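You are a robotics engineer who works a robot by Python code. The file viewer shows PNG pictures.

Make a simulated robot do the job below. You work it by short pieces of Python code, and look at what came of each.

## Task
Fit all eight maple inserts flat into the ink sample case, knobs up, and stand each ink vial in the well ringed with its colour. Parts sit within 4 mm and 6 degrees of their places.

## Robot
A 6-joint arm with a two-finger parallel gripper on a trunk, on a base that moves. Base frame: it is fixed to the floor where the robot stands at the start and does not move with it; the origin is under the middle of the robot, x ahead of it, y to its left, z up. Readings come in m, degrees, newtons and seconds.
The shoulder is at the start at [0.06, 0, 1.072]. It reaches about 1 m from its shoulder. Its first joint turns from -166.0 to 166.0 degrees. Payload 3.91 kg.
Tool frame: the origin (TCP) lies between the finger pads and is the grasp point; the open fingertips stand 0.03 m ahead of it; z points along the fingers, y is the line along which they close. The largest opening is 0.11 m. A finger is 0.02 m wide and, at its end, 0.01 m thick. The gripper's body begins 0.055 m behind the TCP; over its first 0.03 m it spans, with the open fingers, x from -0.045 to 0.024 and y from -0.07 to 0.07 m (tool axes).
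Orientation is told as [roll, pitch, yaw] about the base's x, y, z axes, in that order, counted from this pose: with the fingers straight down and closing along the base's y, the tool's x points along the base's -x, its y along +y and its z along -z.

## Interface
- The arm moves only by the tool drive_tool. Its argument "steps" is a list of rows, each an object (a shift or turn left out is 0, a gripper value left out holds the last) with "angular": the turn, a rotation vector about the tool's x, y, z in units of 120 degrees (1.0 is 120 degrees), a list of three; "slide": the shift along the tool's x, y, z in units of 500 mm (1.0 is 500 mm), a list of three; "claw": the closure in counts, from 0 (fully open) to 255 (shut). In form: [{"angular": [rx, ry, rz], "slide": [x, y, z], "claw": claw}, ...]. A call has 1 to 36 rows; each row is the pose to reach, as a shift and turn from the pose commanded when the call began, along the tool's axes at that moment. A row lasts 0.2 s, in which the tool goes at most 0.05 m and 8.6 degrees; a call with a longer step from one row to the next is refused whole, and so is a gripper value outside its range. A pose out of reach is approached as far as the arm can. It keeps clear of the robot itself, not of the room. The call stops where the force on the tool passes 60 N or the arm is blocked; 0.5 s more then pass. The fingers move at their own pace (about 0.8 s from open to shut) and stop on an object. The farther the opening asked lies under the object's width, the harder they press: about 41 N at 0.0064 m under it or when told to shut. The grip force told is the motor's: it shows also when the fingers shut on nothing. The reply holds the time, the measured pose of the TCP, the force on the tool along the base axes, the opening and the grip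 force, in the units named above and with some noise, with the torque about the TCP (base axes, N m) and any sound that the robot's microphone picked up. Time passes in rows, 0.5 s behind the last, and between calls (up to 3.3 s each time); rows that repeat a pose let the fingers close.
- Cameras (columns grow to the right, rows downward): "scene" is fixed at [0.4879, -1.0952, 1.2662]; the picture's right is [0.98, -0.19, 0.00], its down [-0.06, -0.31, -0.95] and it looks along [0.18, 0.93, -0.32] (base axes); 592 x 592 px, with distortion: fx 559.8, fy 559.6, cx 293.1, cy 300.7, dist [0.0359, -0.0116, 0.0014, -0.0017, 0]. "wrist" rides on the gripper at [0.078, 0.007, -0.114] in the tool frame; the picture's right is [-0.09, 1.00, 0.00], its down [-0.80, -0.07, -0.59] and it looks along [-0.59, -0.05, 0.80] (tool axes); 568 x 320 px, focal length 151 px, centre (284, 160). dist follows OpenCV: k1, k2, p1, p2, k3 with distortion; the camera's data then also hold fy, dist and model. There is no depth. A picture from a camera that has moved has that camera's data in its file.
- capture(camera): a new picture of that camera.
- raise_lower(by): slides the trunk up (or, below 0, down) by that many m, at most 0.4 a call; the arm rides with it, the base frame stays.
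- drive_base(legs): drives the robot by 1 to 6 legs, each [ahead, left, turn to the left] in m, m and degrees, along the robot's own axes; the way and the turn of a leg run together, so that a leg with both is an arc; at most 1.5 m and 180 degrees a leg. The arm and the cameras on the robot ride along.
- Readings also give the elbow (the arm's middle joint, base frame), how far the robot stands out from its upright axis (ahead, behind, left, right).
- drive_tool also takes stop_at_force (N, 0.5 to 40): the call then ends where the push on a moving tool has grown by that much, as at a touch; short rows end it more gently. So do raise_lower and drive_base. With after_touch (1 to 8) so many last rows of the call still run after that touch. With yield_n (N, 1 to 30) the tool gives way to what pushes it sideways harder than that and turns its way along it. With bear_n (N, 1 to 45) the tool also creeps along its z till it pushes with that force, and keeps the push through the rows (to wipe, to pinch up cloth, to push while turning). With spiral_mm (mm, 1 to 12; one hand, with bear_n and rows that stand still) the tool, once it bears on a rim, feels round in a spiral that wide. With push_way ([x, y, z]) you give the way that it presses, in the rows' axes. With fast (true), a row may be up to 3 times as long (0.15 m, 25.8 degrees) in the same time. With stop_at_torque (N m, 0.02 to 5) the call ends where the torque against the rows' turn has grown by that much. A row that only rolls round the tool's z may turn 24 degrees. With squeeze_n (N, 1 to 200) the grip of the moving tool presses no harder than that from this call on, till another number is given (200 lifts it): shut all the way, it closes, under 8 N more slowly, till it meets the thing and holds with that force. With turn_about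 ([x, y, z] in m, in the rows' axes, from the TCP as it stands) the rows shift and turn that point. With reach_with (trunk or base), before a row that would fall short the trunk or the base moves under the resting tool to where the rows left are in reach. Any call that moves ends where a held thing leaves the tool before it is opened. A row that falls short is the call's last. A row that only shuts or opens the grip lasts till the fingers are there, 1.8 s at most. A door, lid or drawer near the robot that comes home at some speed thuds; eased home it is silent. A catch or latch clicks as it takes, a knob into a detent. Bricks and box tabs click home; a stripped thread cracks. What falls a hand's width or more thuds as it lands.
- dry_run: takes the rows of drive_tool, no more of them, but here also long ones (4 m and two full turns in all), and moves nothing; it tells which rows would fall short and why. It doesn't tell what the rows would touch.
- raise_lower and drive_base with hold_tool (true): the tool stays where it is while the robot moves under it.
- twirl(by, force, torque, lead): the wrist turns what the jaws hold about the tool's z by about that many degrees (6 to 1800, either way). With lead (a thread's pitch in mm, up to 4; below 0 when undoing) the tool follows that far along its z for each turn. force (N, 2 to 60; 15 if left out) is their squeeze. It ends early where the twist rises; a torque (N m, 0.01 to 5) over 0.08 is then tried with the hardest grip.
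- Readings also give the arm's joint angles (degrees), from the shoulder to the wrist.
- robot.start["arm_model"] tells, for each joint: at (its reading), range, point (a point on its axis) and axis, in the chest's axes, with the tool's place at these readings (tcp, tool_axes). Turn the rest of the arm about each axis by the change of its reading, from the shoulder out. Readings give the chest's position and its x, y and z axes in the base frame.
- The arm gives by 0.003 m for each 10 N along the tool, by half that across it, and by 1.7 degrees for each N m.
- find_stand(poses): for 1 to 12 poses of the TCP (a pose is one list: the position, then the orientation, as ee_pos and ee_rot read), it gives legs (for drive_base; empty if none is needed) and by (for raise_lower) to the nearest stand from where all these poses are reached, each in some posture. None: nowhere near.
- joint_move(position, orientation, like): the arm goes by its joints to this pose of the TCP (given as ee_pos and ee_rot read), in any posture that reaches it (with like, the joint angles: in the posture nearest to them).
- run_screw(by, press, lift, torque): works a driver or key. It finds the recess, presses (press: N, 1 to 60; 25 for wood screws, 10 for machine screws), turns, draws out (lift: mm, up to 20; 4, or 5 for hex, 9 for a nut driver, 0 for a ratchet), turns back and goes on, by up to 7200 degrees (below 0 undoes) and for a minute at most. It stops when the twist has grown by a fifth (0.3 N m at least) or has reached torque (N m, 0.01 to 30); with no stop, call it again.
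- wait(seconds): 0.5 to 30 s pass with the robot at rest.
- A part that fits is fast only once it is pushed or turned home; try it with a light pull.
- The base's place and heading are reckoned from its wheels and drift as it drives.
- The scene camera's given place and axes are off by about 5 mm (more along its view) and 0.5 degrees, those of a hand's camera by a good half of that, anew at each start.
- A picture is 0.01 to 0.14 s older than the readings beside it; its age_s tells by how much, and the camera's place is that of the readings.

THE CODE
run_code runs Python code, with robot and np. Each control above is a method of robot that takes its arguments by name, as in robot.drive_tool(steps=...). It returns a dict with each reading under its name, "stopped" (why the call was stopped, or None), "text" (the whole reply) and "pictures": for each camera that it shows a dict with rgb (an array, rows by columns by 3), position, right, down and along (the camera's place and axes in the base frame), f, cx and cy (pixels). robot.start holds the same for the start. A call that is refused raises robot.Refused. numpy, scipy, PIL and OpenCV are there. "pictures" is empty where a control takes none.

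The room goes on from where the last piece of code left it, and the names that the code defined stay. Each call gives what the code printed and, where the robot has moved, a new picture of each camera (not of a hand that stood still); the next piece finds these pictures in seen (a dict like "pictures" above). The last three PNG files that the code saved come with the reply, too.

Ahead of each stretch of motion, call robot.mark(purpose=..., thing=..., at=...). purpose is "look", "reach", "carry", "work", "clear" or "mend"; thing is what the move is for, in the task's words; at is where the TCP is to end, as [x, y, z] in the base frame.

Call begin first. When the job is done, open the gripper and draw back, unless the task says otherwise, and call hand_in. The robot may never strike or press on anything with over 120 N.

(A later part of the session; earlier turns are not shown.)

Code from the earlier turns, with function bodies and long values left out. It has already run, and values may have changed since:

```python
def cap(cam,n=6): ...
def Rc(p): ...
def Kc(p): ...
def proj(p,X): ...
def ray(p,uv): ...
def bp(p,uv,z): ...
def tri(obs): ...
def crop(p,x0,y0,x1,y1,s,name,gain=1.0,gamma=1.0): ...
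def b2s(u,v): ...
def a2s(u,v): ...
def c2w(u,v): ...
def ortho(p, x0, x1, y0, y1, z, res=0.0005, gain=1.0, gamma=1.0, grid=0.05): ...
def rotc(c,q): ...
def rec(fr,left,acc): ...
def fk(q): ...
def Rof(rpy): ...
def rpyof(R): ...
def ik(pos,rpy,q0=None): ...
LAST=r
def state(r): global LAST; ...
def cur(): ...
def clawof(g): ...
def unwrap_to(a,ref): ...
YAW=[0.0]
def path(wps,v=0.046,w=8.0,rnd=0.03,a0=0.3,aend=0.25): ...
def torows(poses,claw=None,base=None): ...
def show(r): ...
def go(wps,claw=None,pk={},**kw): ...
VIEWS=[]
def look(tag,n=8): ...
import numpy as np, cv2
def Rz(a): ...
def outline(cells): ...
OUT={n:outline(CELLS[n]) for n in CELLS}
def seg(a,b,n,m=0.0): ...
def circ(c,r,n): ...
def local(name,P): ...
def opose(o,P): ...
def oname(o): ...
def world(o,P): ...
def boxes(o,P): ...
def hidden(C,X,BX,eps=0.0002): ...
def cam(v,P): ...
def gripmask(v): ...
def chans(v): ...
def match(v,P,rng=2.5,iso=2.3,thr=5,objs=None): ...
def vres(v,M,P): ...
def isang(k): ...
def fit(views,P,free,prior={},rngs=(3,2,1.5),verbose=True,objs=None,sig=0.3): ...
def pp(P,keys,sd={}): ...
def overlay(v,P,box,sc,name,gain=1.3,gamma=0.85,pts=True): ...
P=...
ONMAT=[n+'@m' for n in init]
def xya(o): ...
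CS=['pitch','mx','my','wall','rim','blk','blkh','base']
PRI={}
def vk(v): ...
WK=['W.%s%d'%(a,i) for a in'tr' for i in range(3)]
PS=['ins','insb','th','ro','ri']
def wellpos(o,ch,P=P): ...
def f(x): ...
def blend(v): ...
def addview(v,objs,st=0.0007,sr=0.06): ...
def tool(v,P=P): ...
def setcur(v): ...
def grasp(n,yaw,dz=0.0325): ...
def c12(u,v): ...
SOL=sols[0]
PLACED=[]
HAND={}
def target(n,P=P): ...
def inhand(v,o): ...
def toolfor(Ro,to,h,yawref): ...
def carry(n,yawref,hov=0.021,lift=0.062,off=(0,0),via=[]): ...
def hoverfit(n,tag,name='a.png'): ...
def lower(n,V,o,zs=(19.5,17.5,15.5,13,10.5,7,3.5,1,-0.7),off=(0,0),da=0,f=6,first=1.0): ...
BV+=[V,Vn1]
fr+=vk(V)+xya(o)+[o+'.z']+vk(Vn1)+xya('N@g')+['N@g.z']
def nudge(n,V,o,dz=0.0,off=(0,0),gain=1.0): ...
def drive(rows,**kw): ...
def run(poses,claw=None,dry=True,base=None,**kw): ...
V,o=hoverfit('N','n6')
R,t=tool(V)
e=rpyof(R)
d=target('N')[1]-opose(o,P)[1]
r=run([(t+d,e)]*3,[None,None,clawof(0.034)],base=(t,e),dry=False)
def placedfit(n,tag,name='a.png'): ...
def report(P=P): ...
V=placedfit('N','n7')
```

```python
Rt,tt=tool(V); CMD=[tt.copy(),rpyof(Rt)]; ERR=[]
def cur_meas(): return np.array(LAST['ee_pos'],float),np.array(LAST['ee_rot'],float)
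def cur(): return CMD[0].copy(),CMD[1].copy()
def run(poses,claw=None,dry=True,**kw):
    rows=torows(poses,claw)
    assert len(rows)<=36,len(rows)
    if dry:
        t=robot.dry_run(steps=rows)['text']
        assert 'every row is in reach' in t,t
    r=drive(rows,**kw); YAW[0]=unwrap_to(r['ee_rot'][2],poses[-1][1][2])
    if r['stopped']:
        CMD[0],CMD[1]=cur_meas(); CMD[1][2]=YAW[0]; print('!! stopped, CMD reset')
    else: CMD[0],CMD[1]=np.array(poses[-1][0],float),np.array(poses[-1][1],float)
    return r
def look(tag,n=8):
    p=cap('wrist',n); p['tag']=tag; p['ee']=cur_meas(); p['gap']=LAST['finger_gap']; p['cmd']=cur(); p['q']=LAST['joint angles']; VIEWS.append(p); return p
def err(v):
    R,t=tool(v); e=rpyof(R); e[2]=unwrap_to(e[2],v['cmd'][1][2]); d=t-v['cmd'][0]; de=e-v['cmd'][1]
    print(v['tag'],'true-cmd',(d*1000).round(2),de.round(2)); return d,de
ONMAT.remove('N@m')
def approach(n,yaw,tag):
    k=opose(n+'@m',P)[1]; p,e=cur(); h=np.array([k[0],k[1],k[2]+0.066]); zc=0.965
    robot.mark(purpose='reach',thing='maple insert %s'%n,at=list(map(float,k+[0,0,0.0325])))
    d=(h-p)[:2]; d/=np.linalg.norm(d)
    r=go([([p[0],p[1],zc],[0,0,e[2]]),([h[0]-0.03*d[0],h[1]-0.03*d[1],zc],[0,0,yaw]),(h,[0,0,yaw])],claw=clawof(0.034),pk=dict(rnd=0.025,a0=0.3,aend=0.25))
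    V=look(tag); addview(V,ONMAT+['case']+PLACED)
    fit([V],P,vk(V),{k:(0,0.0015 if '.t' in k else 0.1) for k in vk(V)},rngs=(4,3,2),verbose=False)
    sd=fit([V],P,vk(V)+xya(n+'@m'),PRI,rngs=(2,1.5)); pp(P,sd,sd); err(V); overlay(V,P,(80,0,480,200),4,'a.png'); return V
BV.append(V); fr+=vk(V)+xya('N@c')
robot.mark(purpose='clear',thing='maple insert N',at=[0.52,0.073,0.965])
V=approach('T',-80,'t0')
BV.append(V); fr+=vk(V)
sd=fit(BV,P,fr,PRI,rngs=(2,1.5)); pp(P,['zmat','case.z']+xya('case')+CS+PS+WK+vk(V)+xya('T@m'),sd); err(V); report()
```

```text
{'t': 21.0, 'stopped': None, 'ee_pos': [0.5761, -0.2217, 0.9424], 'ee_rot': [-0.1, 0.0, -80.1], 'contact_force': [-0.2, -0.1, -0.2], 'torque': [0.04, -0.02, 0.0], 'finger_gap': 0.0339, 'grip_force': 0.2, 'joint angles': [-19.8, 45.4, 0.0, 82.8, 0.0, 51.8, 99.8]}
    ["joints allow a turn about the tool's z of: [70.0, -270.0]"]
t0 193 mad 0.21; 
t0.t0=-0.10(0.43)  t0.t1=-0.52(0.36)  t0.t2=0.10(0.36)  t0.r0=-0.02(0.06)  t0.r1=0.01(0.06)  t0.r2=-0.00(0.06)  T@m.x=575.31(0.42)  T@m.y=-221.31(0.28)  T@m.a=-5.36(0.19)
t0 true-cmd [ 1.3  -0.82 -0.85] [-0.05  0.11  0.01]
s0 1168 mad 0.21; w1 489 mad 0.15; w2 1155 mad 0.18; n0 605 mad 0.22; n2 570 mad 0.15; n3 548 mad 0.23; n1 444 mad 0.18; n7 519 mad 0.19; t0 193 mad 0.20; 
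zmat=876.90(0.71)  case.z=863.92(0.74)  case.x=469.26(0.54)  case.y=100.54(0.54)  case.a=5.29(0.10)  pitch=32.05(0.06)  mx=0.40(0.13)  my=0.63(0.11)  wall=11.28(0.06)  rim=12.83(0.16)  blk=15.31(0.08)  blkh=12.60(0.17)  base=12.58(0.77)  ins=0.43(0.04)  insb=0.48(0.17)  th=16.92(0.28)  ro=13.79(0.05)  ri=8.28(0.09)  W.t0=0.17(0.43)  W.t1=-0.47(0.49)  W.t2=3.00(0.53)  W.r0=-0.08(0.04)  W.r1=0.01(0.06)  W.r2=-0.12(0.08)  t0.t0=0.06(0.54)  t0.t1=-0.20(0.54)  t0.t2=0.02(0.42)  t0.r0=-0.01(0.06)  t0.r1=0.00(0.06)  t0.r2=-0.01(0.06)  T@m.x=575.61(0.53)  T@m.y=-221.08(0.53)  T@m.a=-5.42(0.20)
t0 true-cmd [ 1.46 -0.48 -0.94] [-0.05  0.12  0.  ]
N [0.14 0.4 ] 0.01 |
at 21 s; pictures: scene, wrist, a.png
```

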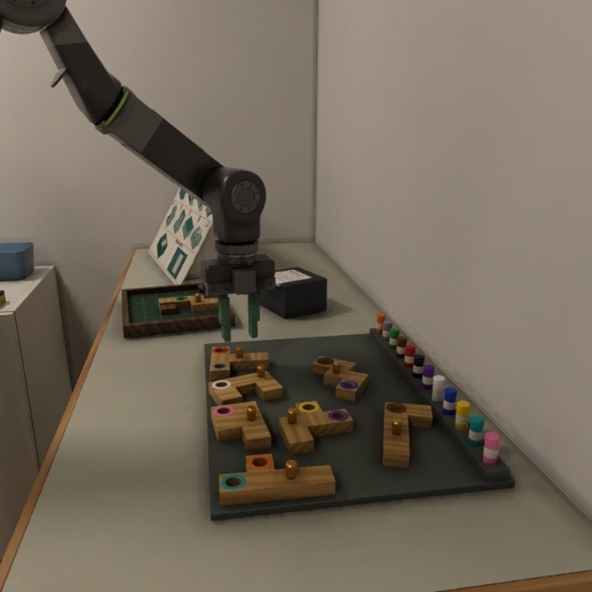

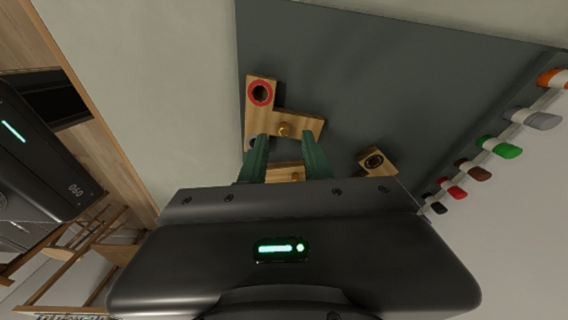

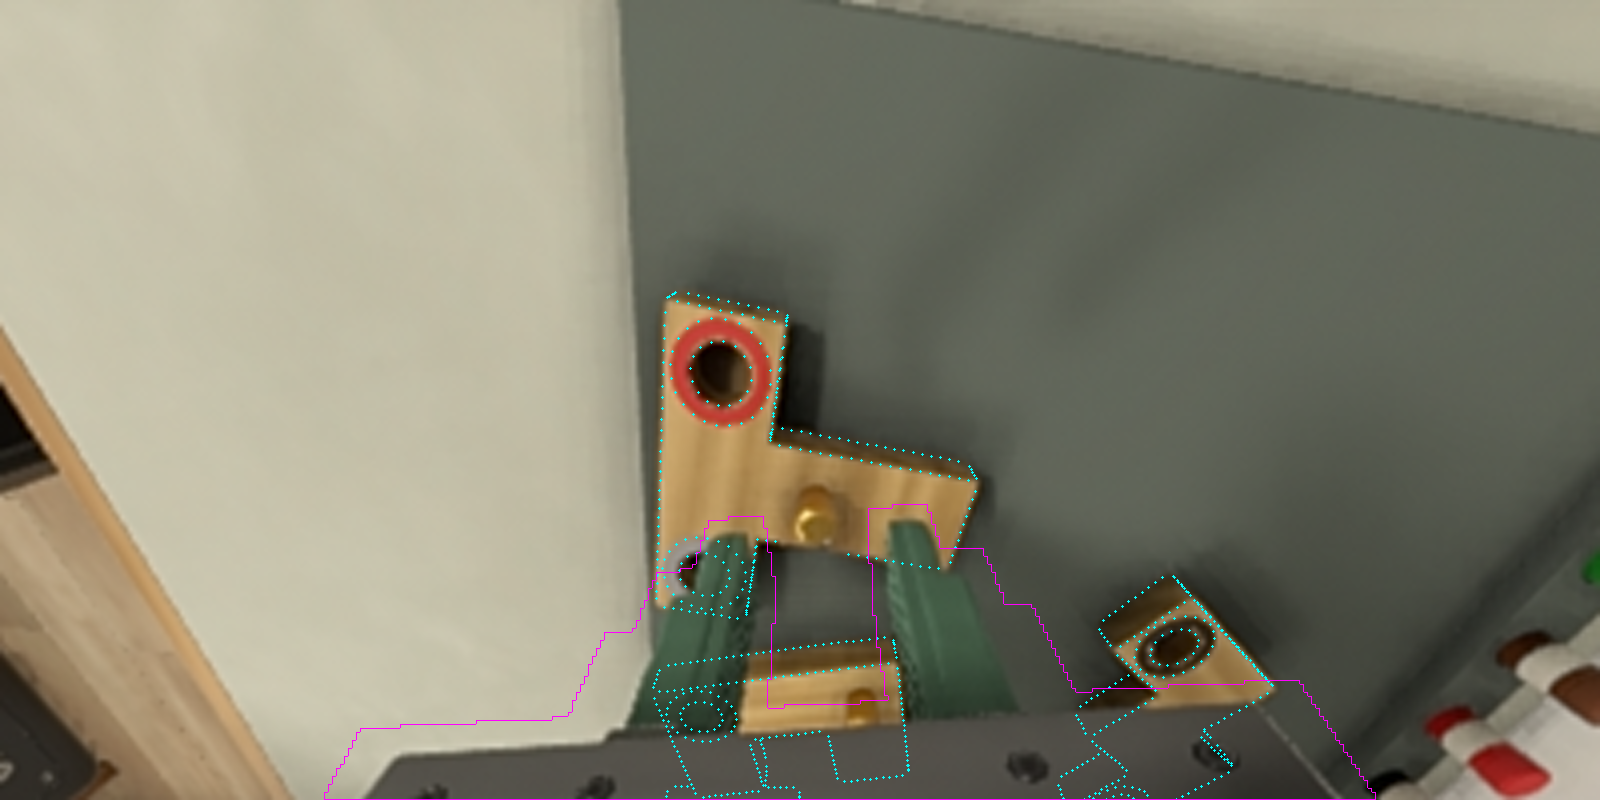

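```python
def grasp(n,V,tag,dz=0.0322):
    d,de=err(V); k=opose(n+'@m',P)[1]-d*0.7; p,e=cur(); tgt=k+[0,0,dz]
    ps=path([([k[0],k[1],max(p[2]-0.014,tgt[2]+0.018)],e),(tgt,e)],v=0.02,rnd=0.006,a0=0.5,aend=0.3)
    robot.mark(purpose='reach',thing='maple insert %s'%n,at=list(map(float,tgt)))
    r=run(ps+[ps[-1]],[None]*len(ps)+[255])
    ONMAT.remove(n+'@m'); G=n+'@g'; V=look(tag); addview(V,ONMAT+['case']+PLACED+[G])
    for c in 'xya': P[G+'.'+c]=P[n+'@m.'+c]
    P[G+'.z']=P['zmat']; pr=dict(PRI); pr[G+'.z']=(P['zmat'],0.0002); pr[G+'.x']=(P[G+'.x'],0.001); pr[G+'.y']=(P[G+'.y'],0.001)
    sd=fit([V],P,vk(V)+xya(G)+[G+'.z'],pr,rngs=(3,2,1.5)); pp(P,sd,sd); err(V)
    HAND[n]=inhand(V,G); print('in hand',(HAND[n][1]*1000).round(2)); overlay(V,P,(160,20,420,200),5,'b.png')
    assert 0.009<r['finger_gap']<0.014
    return V
EC=np.zeros(3)
def carry(n,yawref,hov=0.0215,lift=0.060,off=(0,0),via=[]):
    Ro,to=target(n); tp,te=toolfor(Ro,to+np.r_[off,0],HAND[n],yawref); te[:2]=0; p,e=cur(); tp=tp-EC
    zc=tp[2]+lift
    ps=path([([p[0],p[1],zc-0.004],e)]+via+[([tp[0],tp[1],zc],te),(tp+[0,0,hov],te)],rnd=0.02,a0=0.3,aend=0.14,w=8.3)
    print(len(ps),tp,te)
    robot.mark(purpose='carry',thing='maple insert %s'%n,at=list(map(float,tp)))
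    return run(ps)
V=grasp('T',V,'t1')
r=carry('T',111)
V,o=hoverfit('T','t2'); err(V)
```

```text
t0 true-cmd [ 1.46 -0.48 -0.94] [-0.05  0.12  0.  ]
{'t': 22.7, 'stopped': None, 'ee_pos': [0.5743, -0.2229, 0.9111], 'ee_rot': [0.2, -0.2, -80.0], 'contact_force': [-0.5, -0.8, 0.1], 'torque': [0.04, 0.03, 0.06], 'finger_gap': 0.0111, 'grip_force': 41.0, 'joint angles': [-20.1, 48.2, 0.0, 84.2, -0.4, 47.3, 100.2]}
    ["joints allow a turn about the tool's z of: [70.0, -270.0]"]
t1 153 mad 0.14; 
t1.t0=0.21(0.47)  t1.t1=1.22(0.41)  t1.t2=-0.12(0.32)  t1.r0=0.03(0.06)  t1.r1=0.00(0.06)  t1.r2=0.02(0.06)  T@g.x=575.07(0.46)  T@g.y=-221.86(0.39)  T@g.a=-5.54(0.16)  T@g.z=876.86(0.19)
t1 true-cmd [ 0.38 -1.24  0.46] [ 0.17 -0.24 -0.04]
in hand [2.500e-01 3.000e-02 3.336e+01]
29 [0.51425328 0.13702383 0.91420604] [  0.           0.         110.79287183]
{'t': 28.9, 'stopped': None, 'ee_pos': [0.5125, 0.1373, 0.9365], 'ee_rot': [-0.1, 0.0, 111.0], 'contact_force': [-0.2, 0.3, -0.6], 'torque': [0.04, 0.02, 0.0], 'finger_gap': 0.0111, 'grip_force': 41.1, 'joint angles': [-52.2, 58.8, 0.0, 55.6, 0.0, 65.3, -59.0]}
    ["joints allow a turn about the tool's z of: [230.0, -110.0]"]
t2 511 mad 0.22; 
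t2.t0=0.66(0.18)  t2.t1=0.44(0.19)  t2.t2=-0.63(0.15)  t2.r0=-0.00(0.05)  t2.r1=-0.02(0.05)  t2.r2=-0.05(0.04)  T@t2.x=512.88(0.14)  T@t2.y=136.90(0.18)  T@t2.a=-174.50(0.18)  T@t2.z=902.06(0.29)  T@t2.rx=0.02(0.45)  T@t2.ry=-0.11(0.39)
in hand now [ 2.100e-01 -2.000e-02  3.341e+01] was [2.500e-01 3.000e-02 3.336e+01] turn [-0.16 -0.3   0.05]
off target mm [-1.290e+00  2.000e-02  2.121e+01] deg 0.21
t2 true-cmd [-1.53  0.09 -0.24] [-0.1   0.08  0.26]
at 29 s; pictures: scene, wrist, b.png, a.png
```

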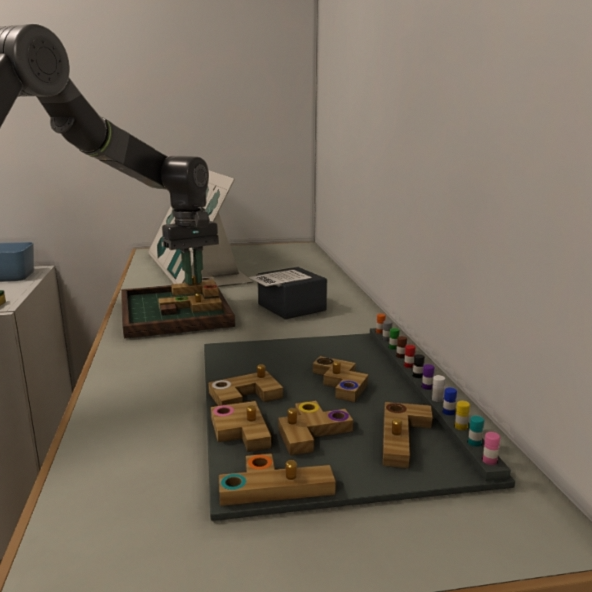

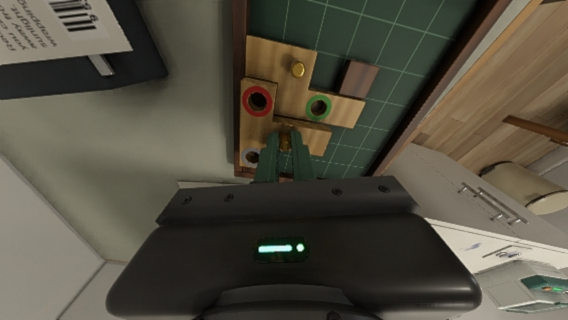

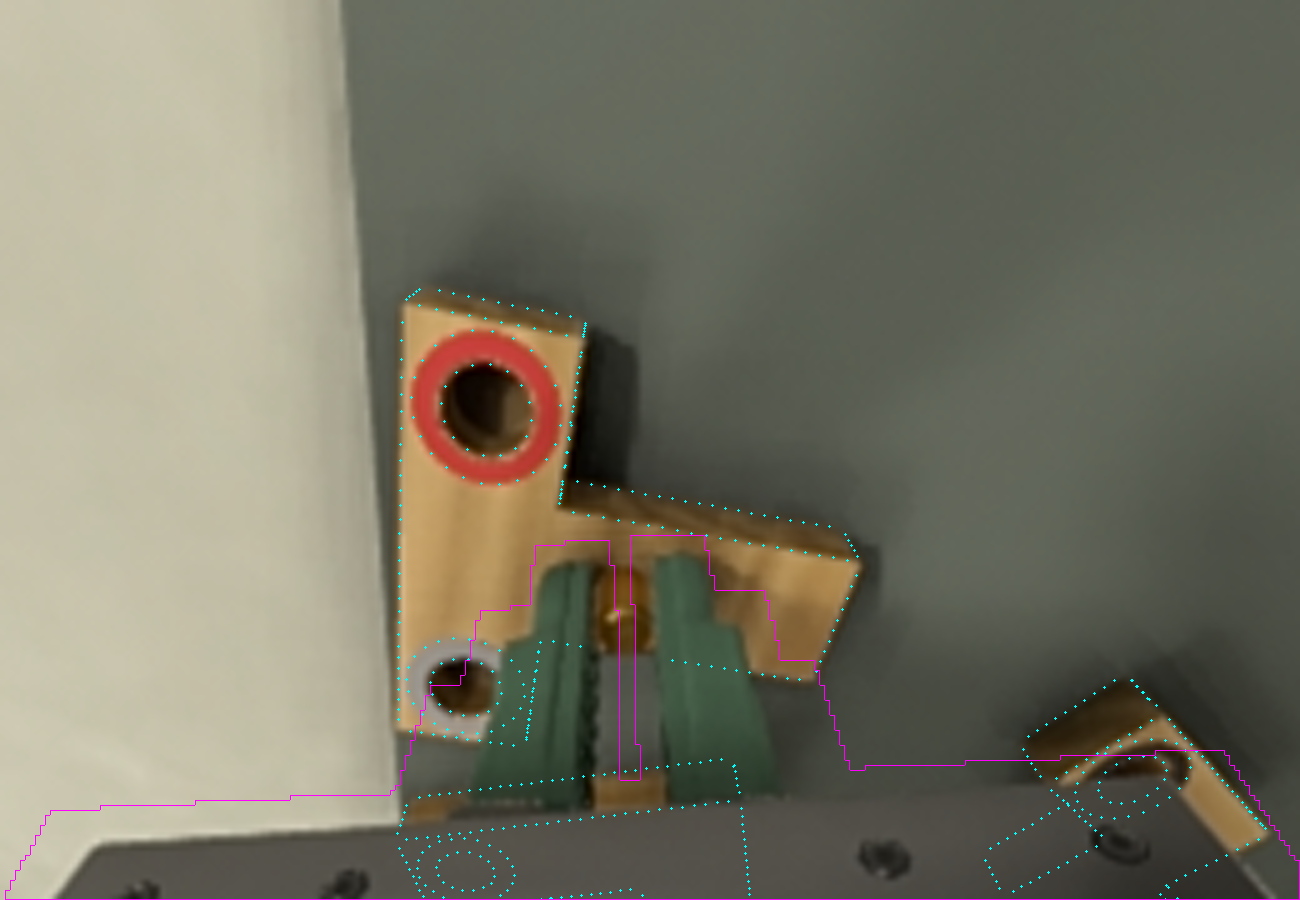

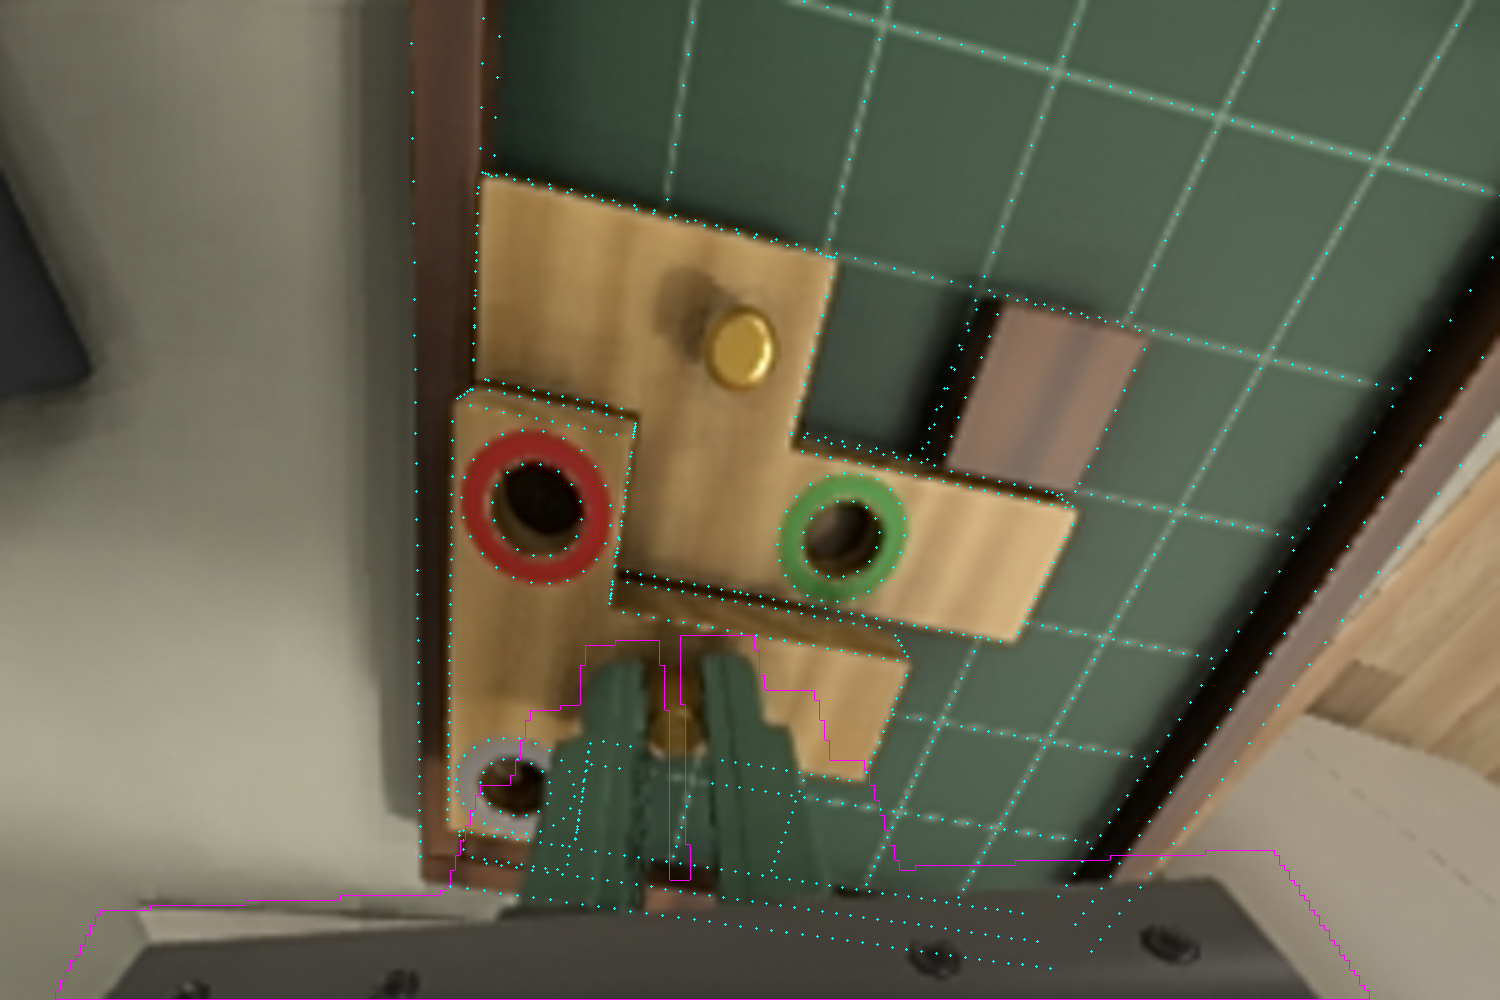

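```python
from scipy.optimize import minimize
def poly(n,x,y,a,ins=None):
    Vv,I=OUT[n]; Q=Vv*P['pitch']+I*(P['ins'] if ins is None else ins); return Q@Rz(a)[:2,:2].T+[x,y]
def dense(Q,step=0.004):
    out=[]
    for k in range(len(Q)):
        a,b=Q[k],Q[(k+1)%len(Q)]; m=max(2,int(np.linalg.norm(b-a)/step)); out.append(a+(b-a)*np.linspace(0,1,m,endpoint=False)[:,None])
    return np.vstack(out)
from matplotlib.path import Path as MPath
def sdist(X,Q):
    A=Q;B=np.roll(Q,-1,0);D=B-A; t=np.clip(((X[:,None]-A)*D).sum(2)/(D*D).sum(1),0,1); d=np.linalg.norm(X[:,None]-A-t[...,None]*D,axis=2).min(1)
    return np.where(MPath(Q).contains_points(X),-d,d)
```

```text
Traceback (most recent call last):
  File "code27", line 10, in <module>
    from matplotlib.path import Path as MPath
ModuleNotFoundError: No module named 'matplotlib'
at 29 s; pictures: none, as the robot has not moved
```

```python
def sdist(X,Q):
    A=Q;B=np.roll(Q,-1,0);D=B-A; t=np.clip(((X[:,None]-A)*D).sum(2)/(D*D).sum(1),0,1); d=np.linalg.norm(X[:,None]-A-t[...,None]*D,axis=2).min(1)
    x,y=X[:,0:1],X[:,1:2]; cr=((A[:,1]>y)!=(B[:,1]>y))&(x<A[:,0]+(y-A[:,1])*D[:,0]/np.where(np.abs(D[:,1])<1e-12,1e-12,D[:,1]))
    return np.where(cr.sum(1)%2==1,-d,d)
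def incase(o):
    Rk,tk=opose('case',P); t=Rk.T@(opose(o,P)[1]-tk); return t[0],t[1],P[o+'.a']-P['case.a']
def nominal(n):
    q,i,j=SOL[n]; return (i-2.5)*P['pitch'],(j-3)*P['pitch'],90.*q
def gaps(n,pose):
    X=dense(poly(n,*pose)); p=P['pitch']; hx,hy=3*p+0.00055,3.5*p+0.00055; b=0.0155
    G={'wall':np.minimum(hx-abs(X[:,0]),hy-abs(X[:,1]))}
    for nm,(i,j) in(('blk',(2,2)),('corner',(5,6))): G[nm]=sdist(X,np.array([[-b,-b],[b,-b],[b,b],[-b,b]])+[(i-2.5)*p,(j-3)*p])
    for o in PLACED:
        if oname(o)!=n: G[oname(o)]=sdist(X,poly(oname(o),*incase(o)))
    return G
def mingaps(n,pose): return {k:round(float(v.min()*1000),2) for k,v in gaps(n,pose).items() if v.min()<0.005}
def best(n,pull=0.35):
    x0=np.array(nominal(n)); sc=np.array([.001,.001,1])
    def f(u):
        g=np.array([v.min() for v in gaps(n,x0+u*sc).values()]+[1])*1000
        ga=np.concatenate(list(gaps(n,x0+u*sc).values()))*1000
        return 0.15*np.log(np.exp(-np.minimum(ga,10)/0.15).sum())+pull*(u[0]**2+u[1]**2+1.5*u[2]**2)
    u=minimize(f,np.zeros(3),method='Nelder-Mead',options=dict(xatol=0.01,fatol=1e-3,initial_simplex=np.vstack([np.zeros(3),0.3*np.eye(3)]))).x
    print('best offset',u.round(2),mingaps(n,x0+u*sc)); return (Rz(P['case.a'])@[u[0],u[1],0])[:2]/1000,u[2]
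def joint(V,o=None,extra=[]):
    global fr
    if not any(v is V for v in BV):
        BV.append(V); fr=fr+vk(V)+extra
        if o: fr=fr+xya(o)+[o+'.z']; P[o+'.rx']=P[o+'.ry']=0.; R,t=tool(V); 
    sd=fit(BV,P,list(dict.fromkeys(fr)),PRI,rngs=(1.5,1.5),verbose=False); pp(P,['case.z']+xya('case')+['pitch','ins','th','mx','my']+WK,sd); report(); return sd
joint(V,o); err(V); print('T now',mingaps('T',incase(o)),(np.array(incase(o))-nominal('T'))*[1000,1000,1])
off,da=best('T')
def descend(n,V,o,zs,off,da,k=1.0,claw=None,**kw):
    """k: share of the present miss (true-cmd, less EC) that is taken to stay"""
    R,t=tool(V); Ro,to=opose(o,P); Rg,tg=target(n); tg=tg+np.r_[off,0]
    dA=(P['case.a']+90*SOL[n][0]+da-P[o+'.a']+180)%360-180
    d,de=err(V); t2=tg+Rz(dA)@(t-to)-(EC+k*(d-EC)); e2=CMD[1]+[0,0,dA+(1-k)*de[2]]
    robot.mark(purpose='carry',thing='maple insert %s'%n,at=list(map(float,t2)))
    print('step',((t2-CMD[0])*1000).round(2),round(e2[2]-CMD[1][2],2))
    return run([(t2+[0,0,z/1000],e2) for z in zs],claw,dry=False,**kw)
r=descend('T',V,o,[20.2,19.2,18.6],off,da,k=0.7)
V,o=hoverfit('T','t3'); err(V); print(mingaps('T',incase(o)))
```

```text
case.z=864.14(0.72)  case.x=469.16(0.39)  case.y=100.28(0.39)  case.a=5.31(0.09)  pitch=32.02(0.06)  ins=0.44(0.03)  th=17.24(0.19)  mx=0.52(0.11)  my=0.56(0.11)  W.t0=-0.08(0.33)  W.t1=-0.55(0.43)  W.t2=2.93(0.50)  W.r0=-0.10(0.04)  W.r1=0.01(0.06)  W.r2=-0.11(0.08)
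N [-0.13  0.34] 0.03 | 
t2 true-cmd [-1.92 -0.16 -0.04] [-0.1   0.08  0.27]
T now {'wall': 2.06, 'corner': 0.64, 'N': -0.16} [-1.25448556e+00  1.20538271e-01 -3.59781518e+02]
best offset [-0.05  0.27 -0.06] {'wall': 0.99, 'corner': 0.69, 'N': 0.73}
t2 true-cmd [-1.92 -0.16 -0.04] [-0.1   0.08  0.27]
step [  0.61   0.22 -21.04] -0.19
{'t': 29.6, 'stopped': None, 'ee_pos': [0.5147, 0.1375, 0.9344], 'ee_rot': [0.1, 0.0, 110.4], 'contact_force': [0.1, 0.4, -0.8], 'torque': [0.02, -0.01, -0.02], 'finger_gap': 0.0111, 'grip_force': 40.8, 'joint angles': [-52.1, 59.3, 0.0, 55.1, 0.0, 65.5, -58.6]}
    ["joints allow a turn about the tool's z of: [230.0, -110.0]"]
t3 510 mad 0.17; 
t3.t0=0.50(0.17)  t3.t1=0.42(0.18)  t3.t2=-0.50(0.15)  t3.r0=0.01(0.05)  t3.r1=-0.04(0.05)  t3.r2=-0.01(0.04)  T@t3.x=514.66(0.14)  T@t3.y=137.17(0.17)  T@t3.a=-175.06(0.17)  T@t3.z=900.07(0.28)  T@t3.rx=0.02(0.45)  T@t3.ry=-0.07(0.38)
in hand now [ 0.34 -0.23 33.26] was [2.500e-01 3.000e-02 3.336e+01] turn [-0.05 -0.33  0.06]
off target mm [ 0.64  0.56 18.69] deg -0.36
t3 true-cmd [-0.52  0.23  0.06] [ 0.05  0.09 -0.09]
{'wall': -0.0, 'corner': 0.55, 'N': 0.74}
at 30 s; pictures: scene, wrist, a.png
```

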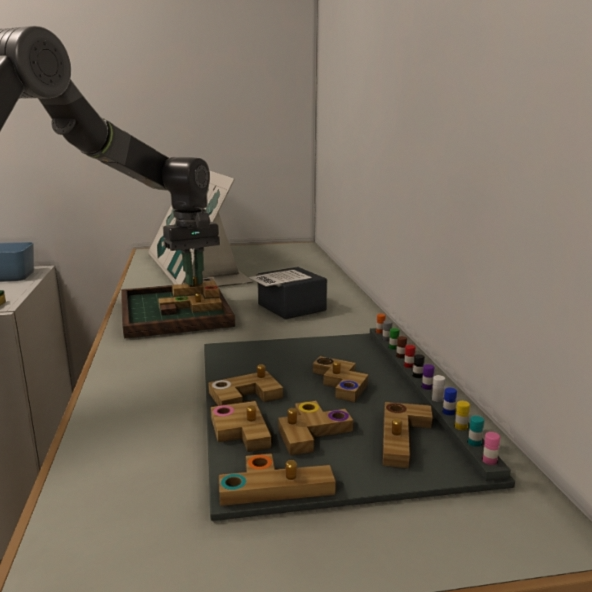

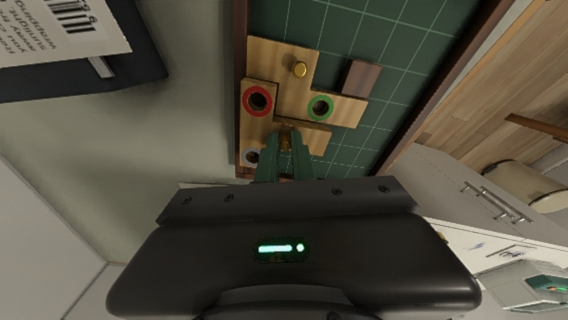

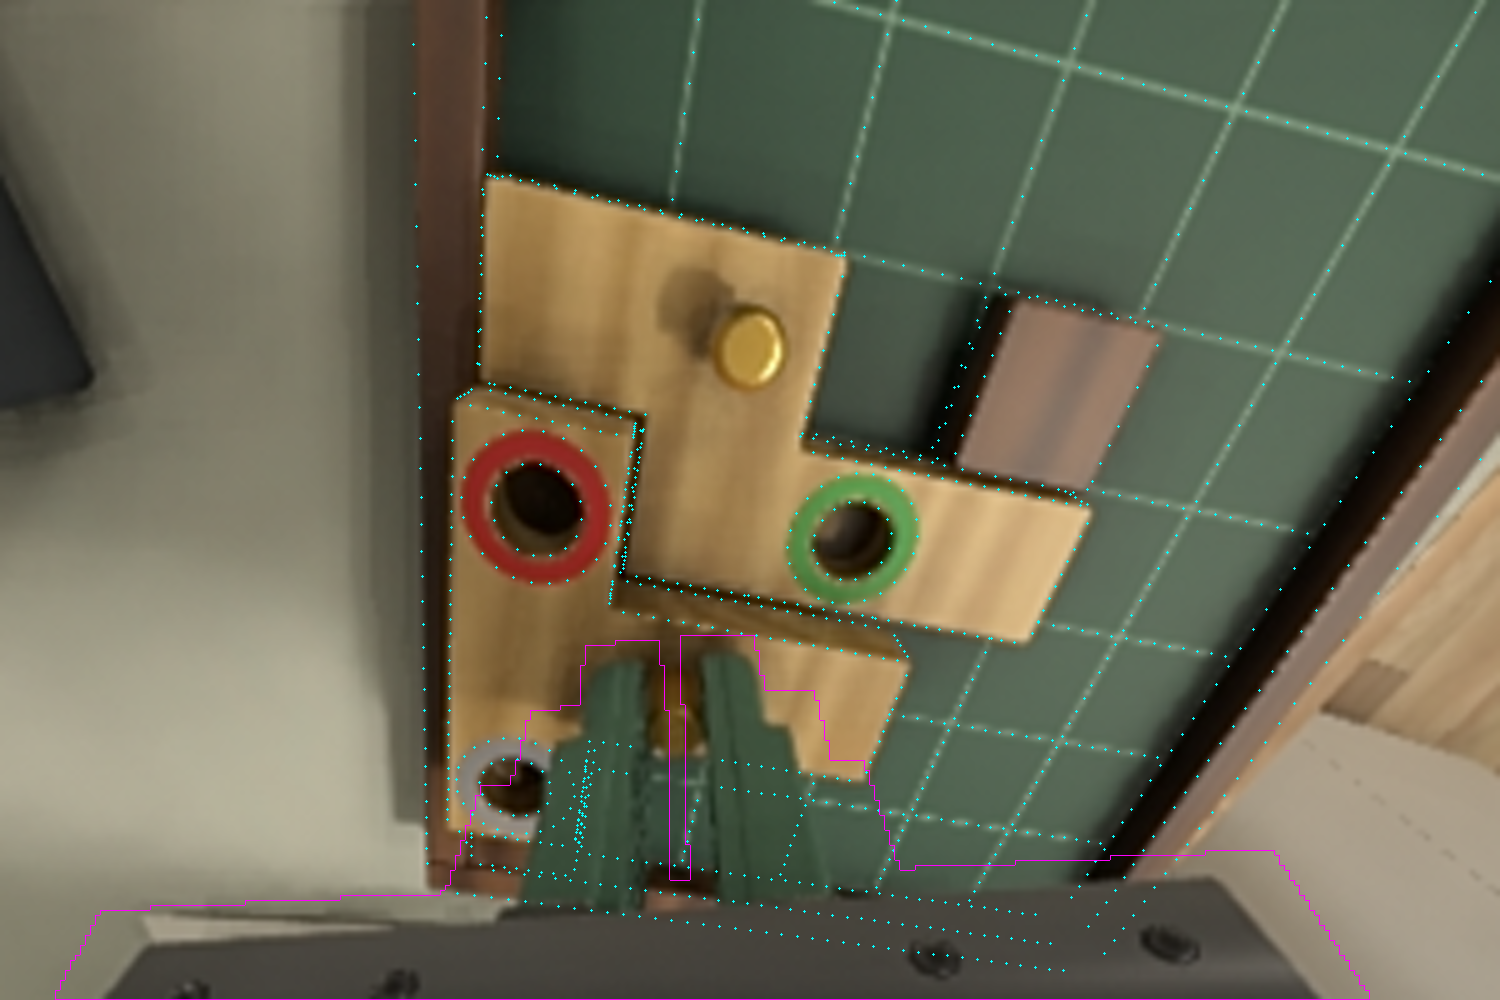

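```python
print(V['pos0'],seen['wrist']['position'])
r=descend('T',V,o,[18.0,16.8,15.2,13.4,11.6,9,5.5,2.5,0.5,-0.5],off,da,k=0.8,stop_at_force=6)
V,o=hoverfit('T','t4'); err(V); print(mingaps('T',incase(o)))
```

```text
[0.5348 0.0608 1.0475] [0.5348 0.0608 1.0475]
t3 true-cmd [-0.52  0.23  0.06] [ 0.05  0.09 -0.09]
step [ -0.82  -0.25 -18.68] 0.29
{'t': 32.0, 'stopped': None, 'ee_pos': [0.5136, 0.1373, 0.9153], 'ee_rot': [0.1, 0.1, 111.0], 'contact_force': [0.6, 0.0, 1.3], 'torque': [0.02, 0.02, 0.01], 'finger_gap': 0.0111, 'grip_force': 40.5, 'joint angles': [-52.1, 60.6, 0.0, 55.9, 0.0, 63.5, -59.0]}
    ["joints allow a turn about the tool's z of: [230.0, -110.0]"]
t4 426 mad 0.20; 
t4.t0=0.37(0.15)  t4.t1=-0.27(0.17)  t4.t2=-0.84(0.14)  t4.r0=-0.03(0.05)  t4.r1=-0.03(0.05)  t4.r2=-0.03(0.04)  T@t4.x=513.48(0.25)  T@t4.y=136.36(0.35)  T@t4.a=-174.60(0.51)  T@t4.z=880.90(0.34)  T@t4.rx=-0.04(0.47)  T@t4.ry=0.02(0.45)
in hand now [ 0.23 -0.26 33.24] was [2.500e-01 3.000e-02 3.336e+01] turn [-0.11 -0.34  0.15]
off target mm [-0.54 -0.24 -0.48] deg 0.09
t4 true-cmd [-0.86 -0.41  0.06] [0.1  0.13 0.17]
{'wall': 1.47, 'corner': 1.05, 'N': 0.29}
at 32 s; pictures: scene, wrist, a.png
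```

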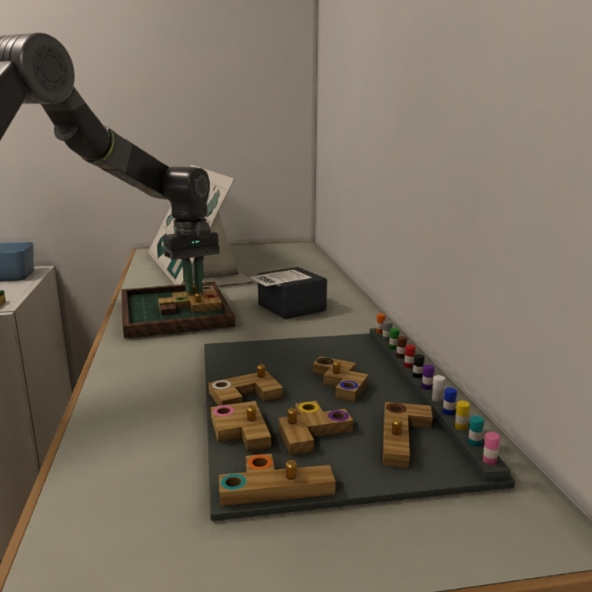

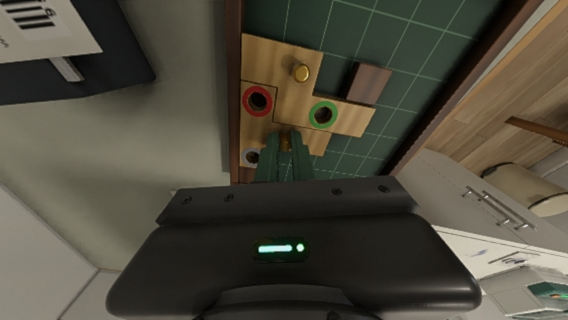

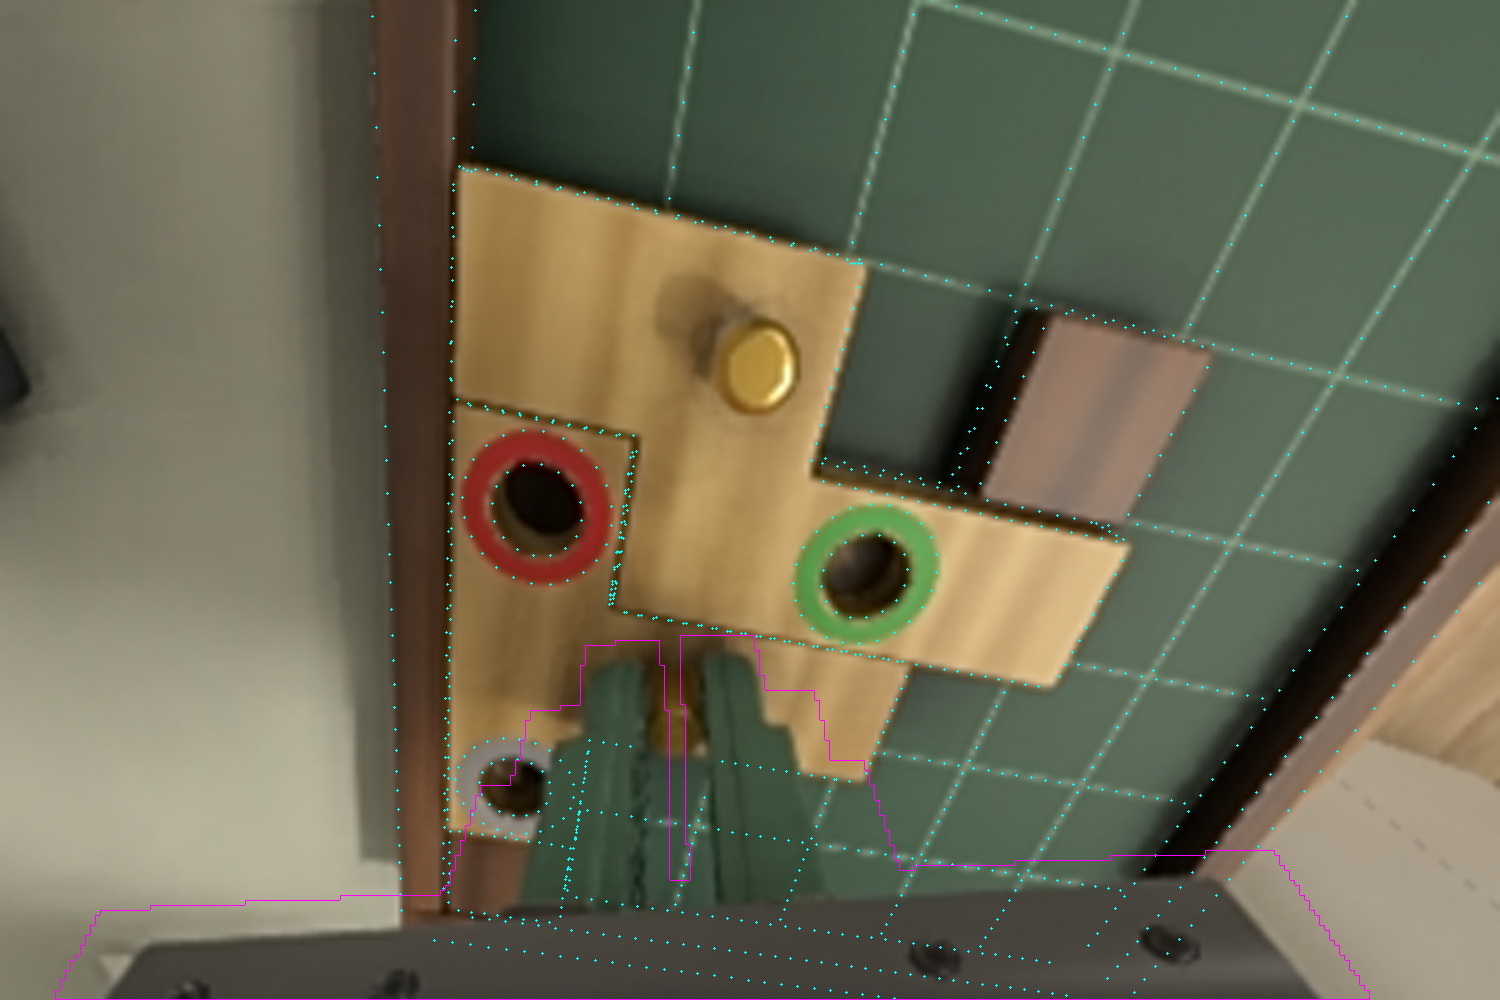

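```python
EC=np.array([-0.0004,0.0,0.0])
def release(n,V,o,gain=0.7,off=(0,0)):
    d=(target(n)[1]+np.r_[off,0]-opose(o,P)[1])*gain; d[2]=0
    dA=-gain*((P[o+'.a']-P['case.a']-90*SOL[n][0]+180)%360-180)
    p,e=cur(); e2=e+[0,0,dA if abs(dA)>0.15 else 0]
    robot.mark(purpose='clear',thing='maple insert %s'%n,at=list(map(float,p+[0,0,0.05])))
    pre=[(p+d,e2)] if np.linalg.norm(d)>0.00025 else []
    if not pre: d=d*0; e2=e
    r=run(pre+[(p+d,e2)],[None]*len(pre)+[clawof(0.034)],dry=False)
    c=n+'@c'; PLACED.append(c); P[c+'.x'],P[c+'.y']=map(float,(opose(o,P)[1]+d)[:2]); P[c+'.a']=P['case.a']+90*SOL[n][0]+((P[o+'.a']+e2[2]-e[2]-P['case.a']-90*SOL[n][0]+180)%360-180)
    PRI[c+'.a']=(P[c+'.a'],0.3); PRI[c+'.x']=(P[c+'.x'],0.0008); PRI[c+'.y']=(P[c+'.y'],0.0008)
    V2=look(n.lower()+'r'); addview(V2,['case']+PLACED)
    fit([V2],P,vk(V2),{k:(0,0.0015 if '.t' in k else 0.1) for k in vk(V2)},rngs=(3,2),verbose=False)
    joint(V2,None,xya(c)); err(V2); overlay(V2,P,(150,0,450,200),5,'c.png'); return V2
V=release('T',V,o,off=off)
V=approach('F',130,'f0')
```

```text
{'t': 32.9, 'stopped': None, 'ee_pos': [0.5134, 0.1378, 0.9151], 'ee_rot': [0.2, 0.1, 111.0], 'contact_force': [-0.2, 0.3, -0.3], 'torque': [-0.01, 0.0, 0.03], 'finger_gap': 0.0343, 'grip_force': 0.0, 'joint angles': [-52.2, 60.7, 0.0, 55.7, 0.0, 63.7, -59.0]}
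    ["joints allow a turn about the tool's z of: [230.0, -110.0]"]
case.z=864.13(0.71)  case.x=469.40(0.31)  case.y=100.30(0.31)  case.a=5.29(0.09)  pitch=32.02(0.06)  ins=0.45(0.03)  th=17.27(0.16)  mx=0.56(0.10)  my=0.49(0.10)  W.t0=-0.08(0.28)  W.t1=-0.50(0.41)  W.t2=2.97(0.49)  W.r0=-0.11(0.04)  W.r1=0.01(0.06)  W.r2=-0.08(0.07)
N [-0.24  0.29] 0.01 | T [-0.82  0.69] 0.18 | 
tr true-cmd [-1.29  0.33  0.04] [0.1  0.2  0.14]
{'t': 37.5, 'stopped': None, 'ee_pos': [0.6209, -0.442, 0.9427], 'ee_rot': [0.0, 0.1, 130.0], 'contact_force': [-0.2, 0.5, -0.6], 'torque': [-0.01, -0.03, 0.03], 'finger_gap': 0.0343, 'grip_force': 0.0, 'joint angles': [3.8, 49.1, 0.0, 74.7, -0.1, 56.0, -133.9]}
    ["joints allow a turn about the tool's z of: [300.0, -30.0]"]
f0 577 mad 0.24; 
f0.t0=0.69(0.21)  f0.t1=-0.29(0.17)  f0.t2=0.01(0.10)  f0.r0=-0.05(0.04)  f0.r1=0.01(0.05)  f0.r2=-0.07(0.03)  F@m.x=620.47(0.12)  F@m.y=-442.14(0.23)  F@m.a=3.22(0.22)
f0 true-cmd [ 0.62 -0.09 -0.37] [ 0.01  0.19 -0.03]
at 37 s; pictures: scene, wrist, c.png, a.png
```

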